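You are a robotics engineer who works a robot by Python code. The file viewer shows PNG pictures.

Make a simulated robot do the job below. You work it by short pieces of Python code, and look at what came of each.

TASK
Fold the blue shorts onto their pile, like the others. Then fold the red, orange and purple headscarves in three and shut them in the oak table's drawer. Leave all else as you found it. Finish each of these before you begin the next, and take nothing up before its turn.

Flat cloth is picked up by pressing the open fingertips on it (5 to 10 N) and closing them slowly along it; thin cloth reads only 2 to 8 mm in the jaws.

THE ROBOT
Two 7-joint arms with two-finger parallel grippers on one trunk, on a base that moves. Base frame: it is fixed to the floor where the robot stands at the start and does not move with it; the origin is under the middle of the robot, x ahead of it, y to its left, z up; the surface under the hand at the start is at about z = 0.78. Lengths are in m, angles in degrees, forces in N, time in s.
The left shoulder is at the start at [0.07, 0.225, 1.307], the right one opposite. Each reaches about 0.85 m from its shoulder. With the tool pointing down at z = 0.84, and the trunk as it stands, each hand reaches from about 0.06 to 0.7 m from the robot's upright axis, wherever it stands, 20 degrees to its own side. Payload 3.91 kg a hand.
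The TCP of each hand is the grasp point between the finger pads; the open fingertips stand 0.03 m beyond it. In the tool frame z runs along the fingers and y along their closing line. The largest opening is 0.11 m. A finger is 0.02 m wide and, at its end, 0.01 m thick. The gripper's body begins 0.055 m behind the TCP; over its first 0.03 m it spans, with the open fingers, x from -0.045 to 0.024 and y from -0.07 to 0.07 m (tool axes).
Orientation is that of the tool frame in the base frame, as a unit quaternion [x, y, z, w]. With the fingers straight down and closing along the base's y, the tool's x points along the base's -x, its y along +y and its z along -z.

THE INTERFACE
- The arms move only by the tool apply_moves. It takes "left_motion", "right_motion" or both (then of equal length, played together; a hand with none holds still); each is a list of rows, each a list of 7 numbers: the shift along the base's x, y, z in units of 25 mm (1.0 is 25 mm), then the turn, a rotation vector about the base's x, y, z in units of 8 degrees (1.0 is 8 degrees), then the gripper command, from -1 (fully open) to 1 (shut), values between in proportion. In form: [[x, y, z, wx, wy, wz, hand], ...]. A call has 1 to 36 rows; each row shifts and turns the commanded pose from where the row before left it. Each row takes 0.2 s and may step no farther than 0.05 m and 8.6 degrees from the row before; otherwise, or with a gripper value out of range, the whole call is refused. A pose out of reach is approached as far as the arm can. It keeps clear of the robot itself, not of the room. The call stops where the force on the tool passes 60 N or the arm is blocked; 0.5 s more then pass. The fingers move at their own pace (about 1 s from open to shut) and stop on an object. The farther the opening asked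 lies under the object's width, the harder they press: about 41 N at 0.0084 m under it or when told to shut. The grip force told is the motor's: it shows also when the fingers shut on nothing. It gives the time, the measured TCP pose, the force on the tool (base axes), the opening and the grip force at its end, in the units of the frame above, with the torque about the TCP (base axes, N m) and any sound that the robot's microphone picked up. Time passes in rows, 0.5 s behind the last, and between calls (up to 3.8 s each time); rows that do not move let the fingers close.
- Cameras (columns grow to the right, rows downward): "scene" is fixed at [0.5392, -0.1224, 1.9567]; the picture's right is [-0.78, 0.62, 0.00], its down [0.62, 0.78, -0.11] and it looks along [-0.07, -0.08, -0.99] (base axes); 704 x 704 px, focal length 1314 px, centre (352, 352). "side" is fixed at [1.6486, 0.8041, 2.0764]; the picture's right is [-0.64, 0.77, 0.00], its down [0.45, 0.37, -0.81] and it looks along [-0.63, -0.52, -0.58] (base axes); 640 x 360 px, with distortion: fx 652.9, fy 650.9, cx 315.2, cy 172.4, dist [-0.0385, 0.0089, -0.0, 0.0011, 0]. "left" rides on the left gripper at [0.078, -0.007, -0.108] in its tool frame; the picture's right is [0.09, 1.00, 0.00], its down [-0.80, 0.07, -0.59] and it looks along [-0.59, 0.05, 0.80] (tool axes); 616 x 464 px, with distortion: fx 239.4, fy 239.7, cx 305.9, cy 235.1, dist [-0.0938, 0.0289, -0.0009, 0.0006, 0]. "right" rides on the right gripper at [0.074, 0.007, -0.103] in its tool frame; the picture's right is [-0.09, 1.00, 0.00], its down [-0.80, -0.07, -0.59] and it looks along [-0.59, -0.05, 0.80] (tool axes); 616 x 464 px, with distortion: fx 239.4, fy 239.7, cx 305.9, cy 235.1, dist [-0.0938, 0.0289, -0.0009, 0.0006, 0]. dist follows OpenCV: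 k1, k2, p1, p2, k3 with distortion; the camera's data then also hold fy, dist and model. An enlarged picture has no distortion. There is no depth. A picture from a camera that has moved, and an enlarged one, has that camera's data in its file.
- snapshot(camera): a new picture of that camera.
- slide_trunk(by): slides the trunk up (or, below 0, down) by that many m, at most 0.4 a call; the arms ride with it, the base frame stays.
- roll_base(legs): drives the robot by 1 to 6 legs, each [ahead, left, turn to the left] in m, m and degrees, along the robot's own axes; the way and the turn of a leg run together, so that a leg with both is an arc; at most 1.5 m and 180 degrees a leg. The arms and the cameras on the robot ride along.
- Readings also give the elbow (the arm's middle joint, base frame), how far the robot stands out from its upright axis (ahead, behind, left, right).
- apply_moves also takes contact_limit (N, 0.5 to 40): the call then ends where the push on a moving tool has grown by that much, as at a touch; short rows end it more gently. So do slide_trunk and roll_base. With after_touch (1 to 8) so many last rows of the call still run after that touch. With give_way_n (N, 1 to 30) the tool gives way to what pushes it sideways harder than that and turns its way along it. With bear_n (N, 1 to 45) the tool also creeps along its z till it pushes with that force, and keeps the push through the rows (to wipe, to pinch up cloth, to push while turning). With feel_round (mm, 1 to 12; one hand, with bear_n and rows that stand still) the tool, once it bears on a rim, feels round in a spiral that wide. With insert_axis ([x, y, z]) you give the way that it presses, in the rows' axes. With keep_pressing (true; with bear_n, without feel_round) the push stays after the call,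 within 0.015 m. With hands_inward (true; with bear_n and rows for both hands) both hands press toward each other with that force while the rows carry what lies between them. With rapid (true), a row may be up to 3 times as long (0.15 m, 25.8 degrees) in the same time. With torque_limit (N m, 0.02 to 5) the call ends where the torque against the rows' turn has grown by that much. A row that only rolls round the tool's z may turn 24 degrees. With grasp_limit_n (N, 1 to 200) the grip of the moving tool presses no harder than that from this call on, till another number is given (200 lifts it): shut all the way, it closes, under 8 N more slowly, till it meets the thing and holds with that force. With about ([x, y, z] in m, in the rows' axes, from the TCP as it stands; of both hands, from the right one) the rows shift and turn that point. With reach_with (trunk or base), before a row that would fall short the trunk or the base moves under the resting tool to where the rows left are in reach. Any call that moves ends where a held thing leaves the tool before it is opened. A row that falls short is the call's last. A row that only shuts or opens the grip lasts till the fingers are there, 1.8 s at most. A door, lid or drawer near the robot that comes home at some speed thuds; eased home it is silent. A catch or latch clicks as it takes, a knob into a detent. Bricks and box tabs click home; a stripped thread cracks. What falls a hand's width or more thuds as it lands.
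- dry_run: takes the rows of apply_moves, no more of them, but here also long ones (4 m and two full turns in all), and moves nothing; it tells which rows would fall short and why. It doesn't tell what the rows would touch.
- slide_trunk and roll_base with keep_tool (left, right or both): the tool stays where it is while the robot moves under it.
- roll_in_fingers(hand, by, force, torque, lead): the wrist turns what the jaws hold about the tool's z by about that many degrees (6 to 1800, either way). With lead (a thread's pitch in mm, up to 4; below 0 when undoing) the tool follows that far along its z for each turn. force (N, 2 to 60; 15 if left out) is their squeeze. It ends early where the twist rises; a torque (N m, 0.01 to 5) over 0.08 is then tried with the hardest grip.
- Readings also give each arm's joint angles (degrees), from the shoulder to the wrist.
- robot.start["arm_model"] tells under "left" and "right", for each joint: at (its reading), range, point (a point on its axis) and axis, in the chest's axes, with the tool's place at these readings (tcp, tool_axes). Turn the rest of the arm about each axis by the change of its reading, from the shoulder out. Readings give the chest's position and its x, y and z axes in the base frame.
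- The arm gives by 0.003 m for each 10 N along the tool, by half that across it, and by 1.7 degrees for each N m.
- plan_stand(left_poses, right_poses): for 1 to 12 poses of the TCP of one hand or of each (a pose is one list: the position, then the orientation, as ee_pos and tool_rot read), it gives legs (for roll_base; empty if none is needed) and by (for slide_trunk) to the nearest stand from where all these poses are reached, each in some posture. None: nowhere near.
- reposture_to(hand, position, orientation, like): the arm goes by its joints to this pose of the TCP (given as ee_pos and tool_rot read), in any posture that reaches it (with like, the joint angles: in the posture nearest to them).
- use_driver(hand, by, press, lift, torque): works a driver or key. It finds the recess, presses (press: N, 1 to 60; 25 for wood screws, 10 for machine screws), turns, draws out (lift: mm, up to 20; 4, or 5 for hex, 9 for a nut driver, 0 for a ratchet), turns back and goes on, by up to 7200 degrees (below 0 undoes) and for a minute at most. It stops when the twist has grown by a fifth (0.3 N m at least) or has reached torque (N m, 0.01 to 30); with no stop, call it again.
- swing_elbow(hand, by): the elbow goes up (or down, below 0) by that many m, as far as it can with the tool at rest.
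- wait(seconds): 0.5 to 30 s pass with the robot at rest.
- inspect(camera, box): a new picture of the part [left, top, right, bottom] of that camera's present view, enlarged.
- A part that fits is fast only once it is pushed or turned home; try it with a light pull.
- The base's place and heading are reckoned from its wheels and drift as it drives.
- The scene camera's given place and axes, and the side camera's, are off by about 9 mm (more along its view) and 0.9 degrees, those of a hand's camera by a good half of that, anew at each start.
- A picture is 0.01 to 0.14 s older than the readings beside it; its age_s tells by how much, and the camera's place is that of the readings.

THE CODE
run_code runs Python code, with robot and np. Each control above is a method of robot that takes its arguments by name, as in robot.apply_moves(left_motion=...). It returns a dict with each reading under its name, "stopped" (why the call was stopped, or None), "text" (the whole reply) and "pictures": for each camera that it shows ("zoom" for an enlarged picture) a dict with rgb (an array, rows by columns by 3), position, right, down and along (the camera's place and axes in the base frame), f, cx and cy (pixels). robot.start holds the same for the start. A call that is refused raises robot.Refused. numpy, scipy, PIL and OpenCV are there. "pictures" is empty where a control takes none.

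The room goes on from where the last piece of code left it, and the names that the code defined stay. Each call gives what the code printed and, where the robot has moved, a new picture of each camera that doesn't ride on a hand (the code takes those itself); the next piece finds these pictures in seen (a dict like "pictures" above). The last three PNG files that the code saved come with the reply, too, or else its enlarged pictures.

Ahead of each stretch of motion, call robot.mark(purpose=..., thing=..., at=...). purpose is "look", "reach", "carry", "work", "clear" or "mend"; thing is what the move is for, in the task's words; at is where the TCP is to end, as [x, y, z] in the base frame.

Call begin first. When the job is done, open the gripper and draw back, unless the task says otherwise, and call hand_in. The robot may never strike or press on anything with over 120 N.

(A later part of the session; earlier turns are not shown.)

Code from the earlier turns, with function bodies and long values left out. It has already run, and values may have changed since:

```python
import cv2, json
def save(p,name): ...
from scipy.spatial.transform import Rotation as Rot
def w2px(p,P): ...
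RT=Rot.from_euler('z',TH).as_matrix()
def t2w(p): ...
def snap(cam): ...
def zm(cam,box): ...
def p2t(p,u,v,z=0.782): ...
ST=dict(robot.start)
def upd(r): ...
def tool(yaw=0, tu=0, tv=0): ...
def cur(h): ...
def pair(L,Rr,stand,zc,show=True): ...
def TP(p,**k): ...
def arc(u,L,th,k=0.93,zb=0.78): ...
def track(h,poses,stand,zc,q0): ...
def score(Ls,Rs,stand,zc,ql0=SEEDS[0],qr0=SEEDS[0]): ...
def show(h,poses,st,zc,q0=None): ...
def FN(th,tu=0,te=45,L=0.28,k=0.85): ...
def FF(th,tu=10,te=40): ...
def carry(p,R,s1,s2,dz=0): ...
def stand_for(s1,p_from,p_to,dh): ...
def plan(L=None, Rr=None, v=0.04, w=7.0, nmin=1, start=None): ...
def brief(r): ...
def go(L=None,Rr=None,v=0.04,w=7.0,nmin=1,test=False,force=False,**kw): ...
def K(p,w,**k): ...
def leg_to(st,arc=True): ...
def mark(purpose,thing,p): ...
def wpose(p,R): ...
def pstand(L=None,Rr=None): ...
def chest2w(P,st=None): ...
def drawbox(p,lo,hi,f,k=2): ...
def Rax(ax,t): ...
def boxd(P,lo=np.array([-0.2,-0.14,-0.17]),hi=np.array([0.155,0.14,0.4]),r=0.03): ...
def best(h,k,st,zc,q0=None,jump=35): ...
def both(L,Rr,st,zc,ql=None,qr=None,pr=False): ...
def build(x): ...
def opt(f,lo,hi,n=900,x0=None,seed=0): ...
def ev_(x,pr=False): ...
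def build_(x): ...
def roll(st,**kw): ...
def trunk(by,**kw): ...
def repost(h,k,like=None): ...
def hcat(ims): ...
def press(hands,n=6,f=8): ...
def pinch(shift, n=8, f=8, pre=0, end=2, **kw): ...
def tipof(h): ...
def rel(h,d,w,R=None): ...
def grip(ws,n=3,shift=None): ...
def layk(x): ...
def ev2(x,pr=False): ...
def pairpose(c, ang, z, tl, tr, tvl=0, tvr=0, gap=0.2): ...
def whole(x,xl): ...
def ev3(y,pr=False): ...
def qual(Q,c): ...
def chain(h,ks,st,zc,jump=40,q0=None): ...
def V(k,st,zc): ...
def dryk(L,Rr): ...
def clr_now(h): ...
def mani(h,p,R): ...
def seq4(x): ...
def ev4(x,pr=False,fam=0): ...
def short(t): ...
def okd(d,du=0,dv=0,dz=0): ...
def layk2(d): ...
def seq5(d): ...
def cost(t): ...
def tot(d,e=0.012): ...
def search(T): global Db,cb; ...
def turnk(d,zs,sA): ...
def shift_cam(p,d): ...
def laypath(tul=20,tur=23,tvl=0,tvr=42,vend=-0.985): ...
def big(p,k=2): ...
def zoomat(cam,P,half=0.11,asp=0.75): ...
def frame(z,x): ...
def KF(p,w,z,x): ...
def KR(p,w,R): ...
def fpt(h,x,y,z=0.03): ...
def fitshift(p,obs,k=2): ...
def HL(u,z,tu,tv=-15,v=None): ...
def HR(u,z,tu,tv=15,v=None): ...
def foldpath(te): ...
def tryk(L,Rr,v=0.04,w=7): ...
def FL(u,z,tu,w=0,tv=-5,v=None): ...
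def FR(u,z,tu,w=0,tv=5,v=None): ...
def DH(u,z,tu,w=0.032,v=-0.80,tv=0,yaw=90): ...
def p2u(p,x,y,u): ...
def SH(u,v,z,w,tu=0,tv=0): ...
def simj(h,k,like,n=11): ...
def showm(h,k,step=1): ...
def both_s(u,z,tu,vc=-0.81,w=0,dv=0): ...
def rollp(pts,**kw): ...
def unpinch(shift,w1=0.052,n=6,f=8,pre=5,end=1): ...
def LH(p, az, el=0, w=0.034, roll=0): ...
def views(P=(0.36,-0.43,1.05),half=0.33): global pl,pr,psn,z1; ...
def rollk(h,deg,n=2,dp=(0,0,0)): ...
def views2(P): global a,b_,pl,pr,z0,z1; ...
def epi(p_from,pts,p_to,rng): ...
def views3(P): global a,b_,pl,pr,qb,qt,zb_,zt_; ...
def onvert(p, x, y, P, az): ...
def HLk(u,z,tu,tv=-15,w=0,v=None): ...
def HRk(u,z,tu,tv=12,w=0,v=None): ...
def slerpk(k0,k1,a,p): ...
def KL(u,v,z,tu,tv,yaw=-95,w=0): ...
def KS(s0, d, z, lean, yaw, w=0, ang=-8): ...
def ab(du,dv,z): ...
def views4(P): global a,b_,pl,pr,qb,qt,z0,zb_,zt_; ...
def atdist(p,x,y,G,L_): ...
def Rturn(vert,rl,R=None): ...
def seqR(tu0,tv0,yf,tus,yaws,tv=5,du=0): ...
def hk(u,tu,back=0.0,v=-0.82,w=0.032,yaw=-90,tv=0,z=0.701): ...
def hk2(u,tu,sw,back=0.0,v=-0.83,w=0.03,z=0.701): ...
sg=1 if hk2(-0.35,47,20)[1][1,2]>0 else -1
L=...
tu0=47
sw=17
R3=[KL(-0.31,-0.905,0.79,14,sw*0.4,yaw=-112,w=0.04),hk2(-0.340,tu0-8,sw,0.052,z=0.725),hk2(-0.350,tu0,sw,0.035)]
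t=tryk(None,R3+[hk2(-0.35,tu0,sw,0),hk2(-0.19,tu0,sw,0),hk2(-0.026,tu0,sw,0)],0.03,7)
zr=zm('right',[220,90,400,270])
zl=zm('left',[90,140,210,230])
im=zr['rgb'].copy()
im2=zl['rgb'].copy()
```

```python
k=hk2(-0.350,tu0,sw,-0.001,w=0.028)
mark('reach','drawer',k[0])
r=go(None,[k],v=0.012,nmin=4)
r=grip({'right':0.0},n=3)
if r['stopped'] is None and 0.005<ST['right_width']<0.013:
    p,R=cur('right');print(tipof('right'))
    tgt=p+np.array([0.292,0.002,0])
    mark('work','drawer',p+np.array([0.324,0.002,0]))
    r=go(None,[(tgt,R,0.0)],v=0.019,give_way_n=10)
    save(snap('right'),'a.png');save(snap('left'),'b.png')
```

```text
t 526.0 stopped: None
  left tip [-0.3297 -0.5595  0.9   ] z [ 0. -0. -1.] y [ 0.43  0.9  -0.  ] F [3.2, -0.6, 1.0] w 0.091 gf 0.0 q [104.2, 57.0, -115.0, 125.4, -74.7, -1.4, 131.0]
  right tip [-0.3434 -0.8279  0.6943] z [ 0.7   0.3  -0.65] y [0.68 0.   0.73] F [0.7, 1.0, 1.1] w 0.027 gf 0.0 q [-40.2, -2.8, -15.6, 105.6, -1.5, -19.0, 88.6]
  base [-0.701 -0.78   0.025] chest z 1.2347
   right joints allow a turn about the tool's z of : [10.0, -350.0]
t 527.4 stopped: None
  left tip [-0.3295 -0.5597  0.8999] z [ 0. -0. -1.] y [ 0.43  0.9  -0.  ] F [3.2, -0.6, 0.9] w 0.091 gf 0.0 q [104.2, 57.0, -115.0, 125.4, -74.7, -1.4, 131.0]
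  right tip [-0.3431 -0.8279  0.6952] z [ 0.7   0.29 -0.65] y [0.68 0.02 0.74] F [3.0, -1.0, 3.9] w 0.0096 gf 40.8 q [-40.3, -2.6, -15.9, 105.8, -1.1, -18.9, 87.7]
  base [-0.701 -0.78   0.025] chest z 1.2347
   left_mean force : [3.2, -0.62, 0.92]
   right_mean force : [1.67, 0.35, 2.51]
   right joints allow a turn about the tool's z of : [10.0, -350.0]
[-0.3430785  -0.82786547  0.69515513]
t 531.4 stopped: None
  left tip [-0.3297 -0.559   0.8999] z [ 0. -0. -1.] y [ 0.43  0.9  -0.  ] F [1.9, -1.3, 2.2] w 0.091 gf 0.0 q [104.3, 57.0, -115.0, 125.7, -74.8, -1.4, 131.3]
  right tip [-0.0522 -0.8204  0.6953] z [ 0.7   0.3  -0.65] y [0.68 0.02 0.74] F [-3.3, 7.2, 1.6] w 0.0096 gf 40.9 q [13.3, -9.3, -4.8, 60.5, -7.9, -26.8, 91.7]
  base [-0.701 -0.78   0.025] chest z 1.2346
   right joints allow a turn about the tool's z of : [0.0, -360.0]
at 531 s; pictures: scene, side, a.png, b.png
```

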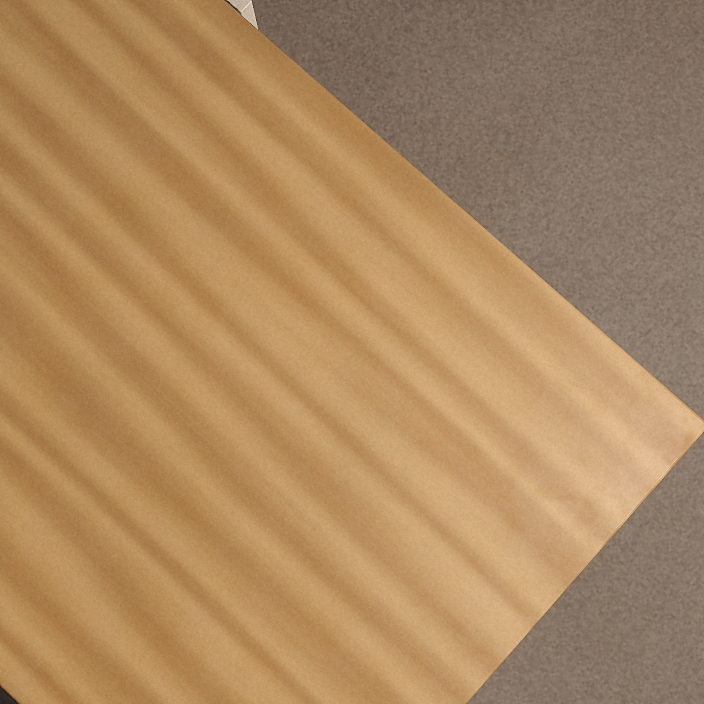

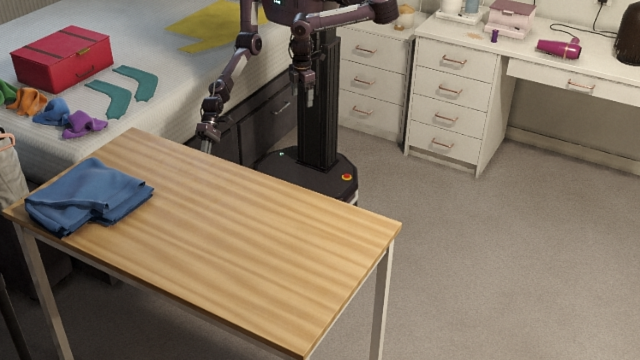

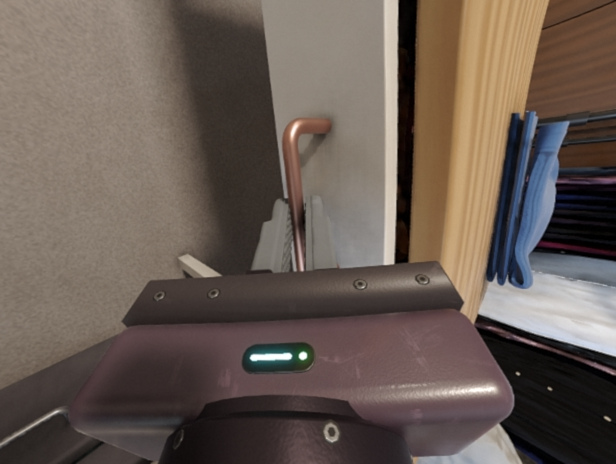

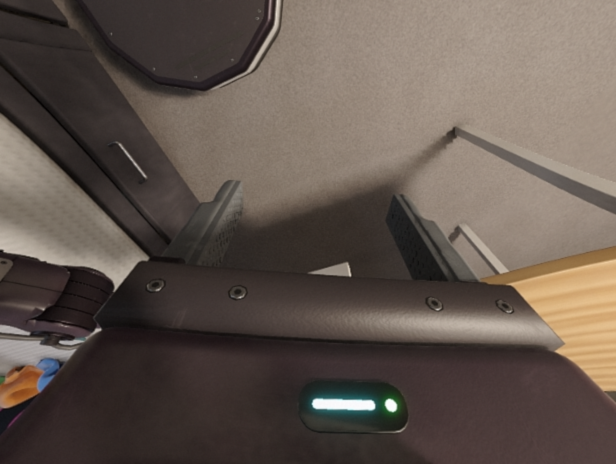

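```python
p,R=cur('right')
d=RT@np.array([0.003,0.0001,0])/0.025
mark('work','drawer',p+np.array([0.033,0.001,0]))
r=upd(robot.apply_moves(right_motion=[[float(d[0]),float(d[1]),0,0,0,0,1.0]]*14,contact_limit=10));brief(r)
print(r['text'][:600])
print('force in table axes',(RT.T@np.array(ST['right_force'])).round(1))
save(snap('right'),'a.png')
```

```text
t 534.8 stopped: stopped in row 14 (right hand): the force on the tool changed by as much as was asked; the commanded pose now lies on the row's line, as far along as the tool got
  left tip [-0.33   -0.5598  0.9002] z [ 0. -0. -1.] y [ 0.43  0.9  -0.  ] F [2.0, -1.8, 2.4] w 0.091 gf 0.1 q [104.2, 57.1, -115.1, 125.6, -74.7, -1.6, 131.2]
  right tip [-0.0191 -0.8197  0.6951] z [ 0.69  0.3  -0.66] y [0.68 0.02 0.73] F [-4.6, -0.4, 1.1] w 0.0096 gf 41.0 q [22.1, -7.1, -8.2, 49.4, -8.2, -24.0, 96.8]
  base [-0.701 -0.78   0.025] chest z 1.2356
   right joints allow a turn about the tool's z of : [0.0, -360.0]
   heard : thud
   stopped in row 14 (right hand) : the force on the tool changed by as much as was asked; the commanded pose now lies on the row's line, as far along as the tool got
time: 534.8
left_ee_pos: [0.0367, -0.5767, 0.9302]
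left_tool_rot: [0.137, 0.991, -0.001, 0.002]
left_force: [2.0, -1.8, 2.4]
left_wrist_torque: [0.42, 0.24, 0.09]
left_width: 0.091
left_finger_force: 0.1
left_joint angles: [104.2, 57.1, -115.1, 125.6, -74.7, -1.6, 131.2]
left_elbow: [-0.131, -0.356, 1.271]
right_ee_pos: [0.3676, -0.7937, 0.7148]
right_tool_rot: [0.532, 0.738, 0.387, 0.15]
right_force: [-4.6, -0.4, 1.1]
right_wrist_torque: [-0.21, -0.47, -0.15]
right_width: 0.0096
right_finger_force: 41.0
right_joint angles: [22.1, -7.1, -8.2, 49.4, -8.2, -24.0, 96.8]
right_elbow: [-0.064, -1.0
force in table axes [-4.6  0.4  1.1]
at 535 s; pictures: scene, side, a.png
```

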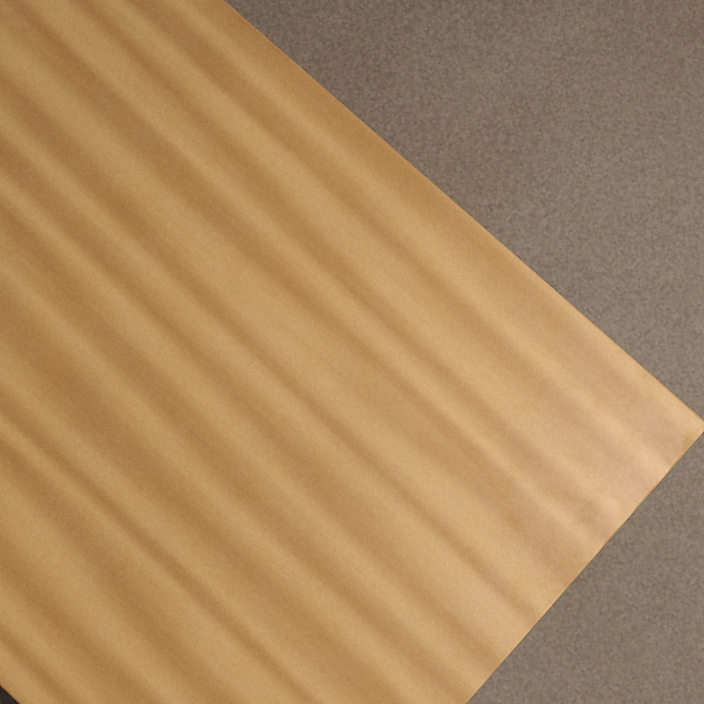

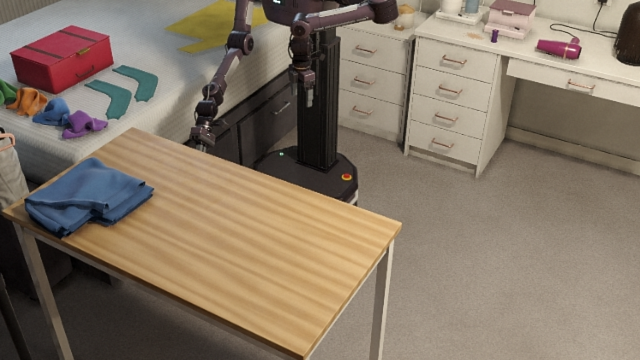

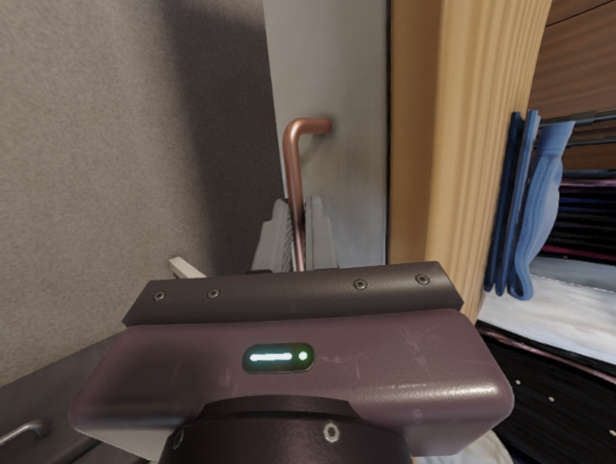

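```python
p,R=cur('right')
end=KL(-0.25,-0.93,0.84,30,8,yaw=-90,w=0.08)
mark('clear','drawer',end[0])
r=grip({'right':0.027},n=4)
p,R=cur('right')
r=go(None,[(p-0.04*R[:,2],R,0.028),(p-0.09*R[:,2]+np.array([-0.03,0,0]),R,0.05),end],v=0.03)
save(snap('right'),'a.png')
save(zoomat('side',[0.42,-0.88,0.80],0.26),'b.png')
```

```text
t 537.2 stopped: None
  left tip [-0.3296 -0.5596  0.9   ] z [ 0. -0. -1.] y [ 0.43  0.9  -0.  ] F [1.6, -1.3, 2.5] w 0.091 gf 0.1 q [104.2, 57.2, -115.1, 125.8, -74.7, -1.6, 131.2]
  right tip [-0.0196 -0.82    0.6947] z [ 0.69  0.3  -0.65] y [0.68 0.02 0.73] F [-0.8, -0.3, -1.7] w 0.0268 gf 0.1 q [21.7, -7.1, -8.1, 50.0, -8.4, -23.9, 96.8]
  base [-0.701 -0.78   0.025] chest z 1.2355
   left_mean force : [1.58, -1.39, 2.55]
   right_mean force : [-0.9, -0.85, -1.37]
   right joints allow a turn about the tool's z of : [0.0, -360.0]
t 540.2 stopped: None
  left tip [-0.3294 -0.5598  0.9   ] z [ 0. -0. -1.] y [ 0.43  0.9  -0.  ] F [2.3, -1.3, 2.4] w 0.091 gf 0.0 q [104.1, 57.1, -115.1, 125.4, -74.6, -1.6, 131.0]
  right tip [-0.2492 -0.9298  0.8412] z [ 0.5   0.13 -0.86] y [ 0.86 -0.04  0.5 ] F [-0.4, 0.0, 0.2] w 0.0803 gf 0.1 q [-19.2, -2.3, -6.3, 125.5, -4.8, -75.6, 99.7]
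  base [-0.701 -0.78   0.025] chest z 1.236
   right joints allow a turn about the tool's z of : [70.0, -360.0]
at 540 s; pictures: scene, side, a.png, b.png
```

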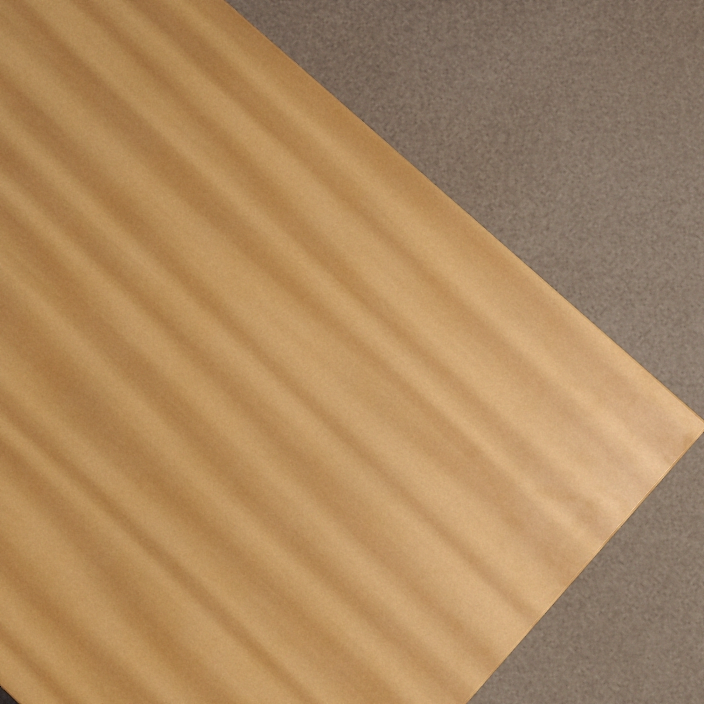

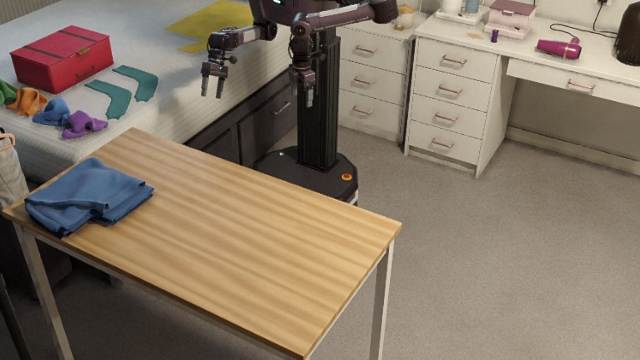

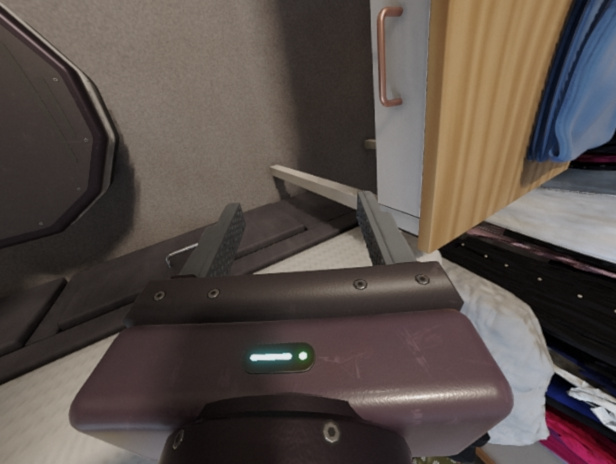

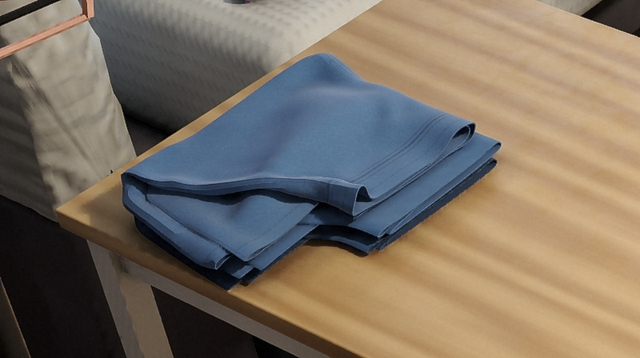

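```python
s0=robot.start['pictures']['side']['rgb'];s1=snap('side')['rgb']
save(cv2.resize(np.vstack([s0,s1]),None,fx=1.5,fy=1.5,interpolation=cv2.INTER_CUBIC),'a.png')
zr=zm('right',[330,0,480,260]);save(zr,'b.png')
pr=snap('right');print('handle',p2t(pr,383,55,0.701).round(3))
```

```text
handle [-0.025 -0.813  0.701]
at 540 s; pictures: a.png, b.png
```

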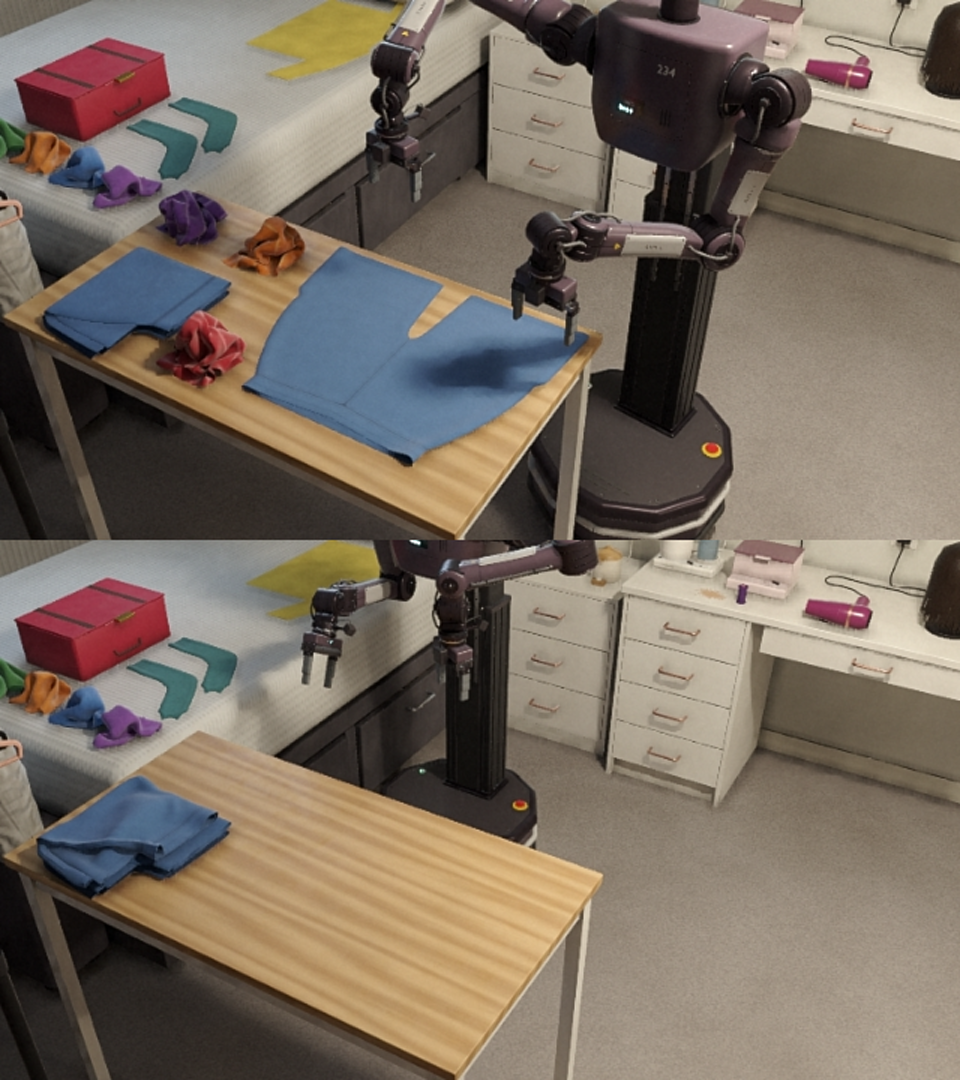

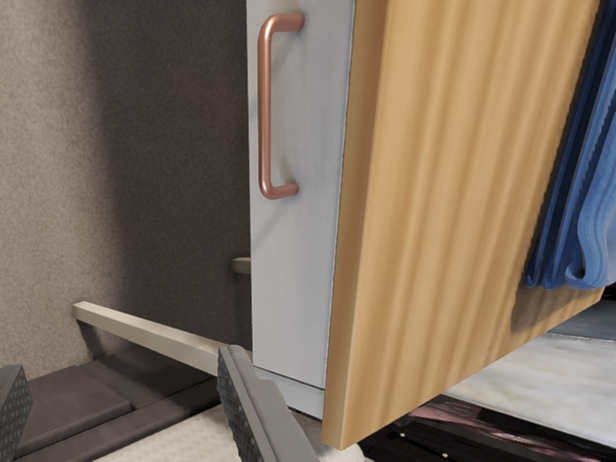

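Request:
hand_in()

```text
Handed in.
```

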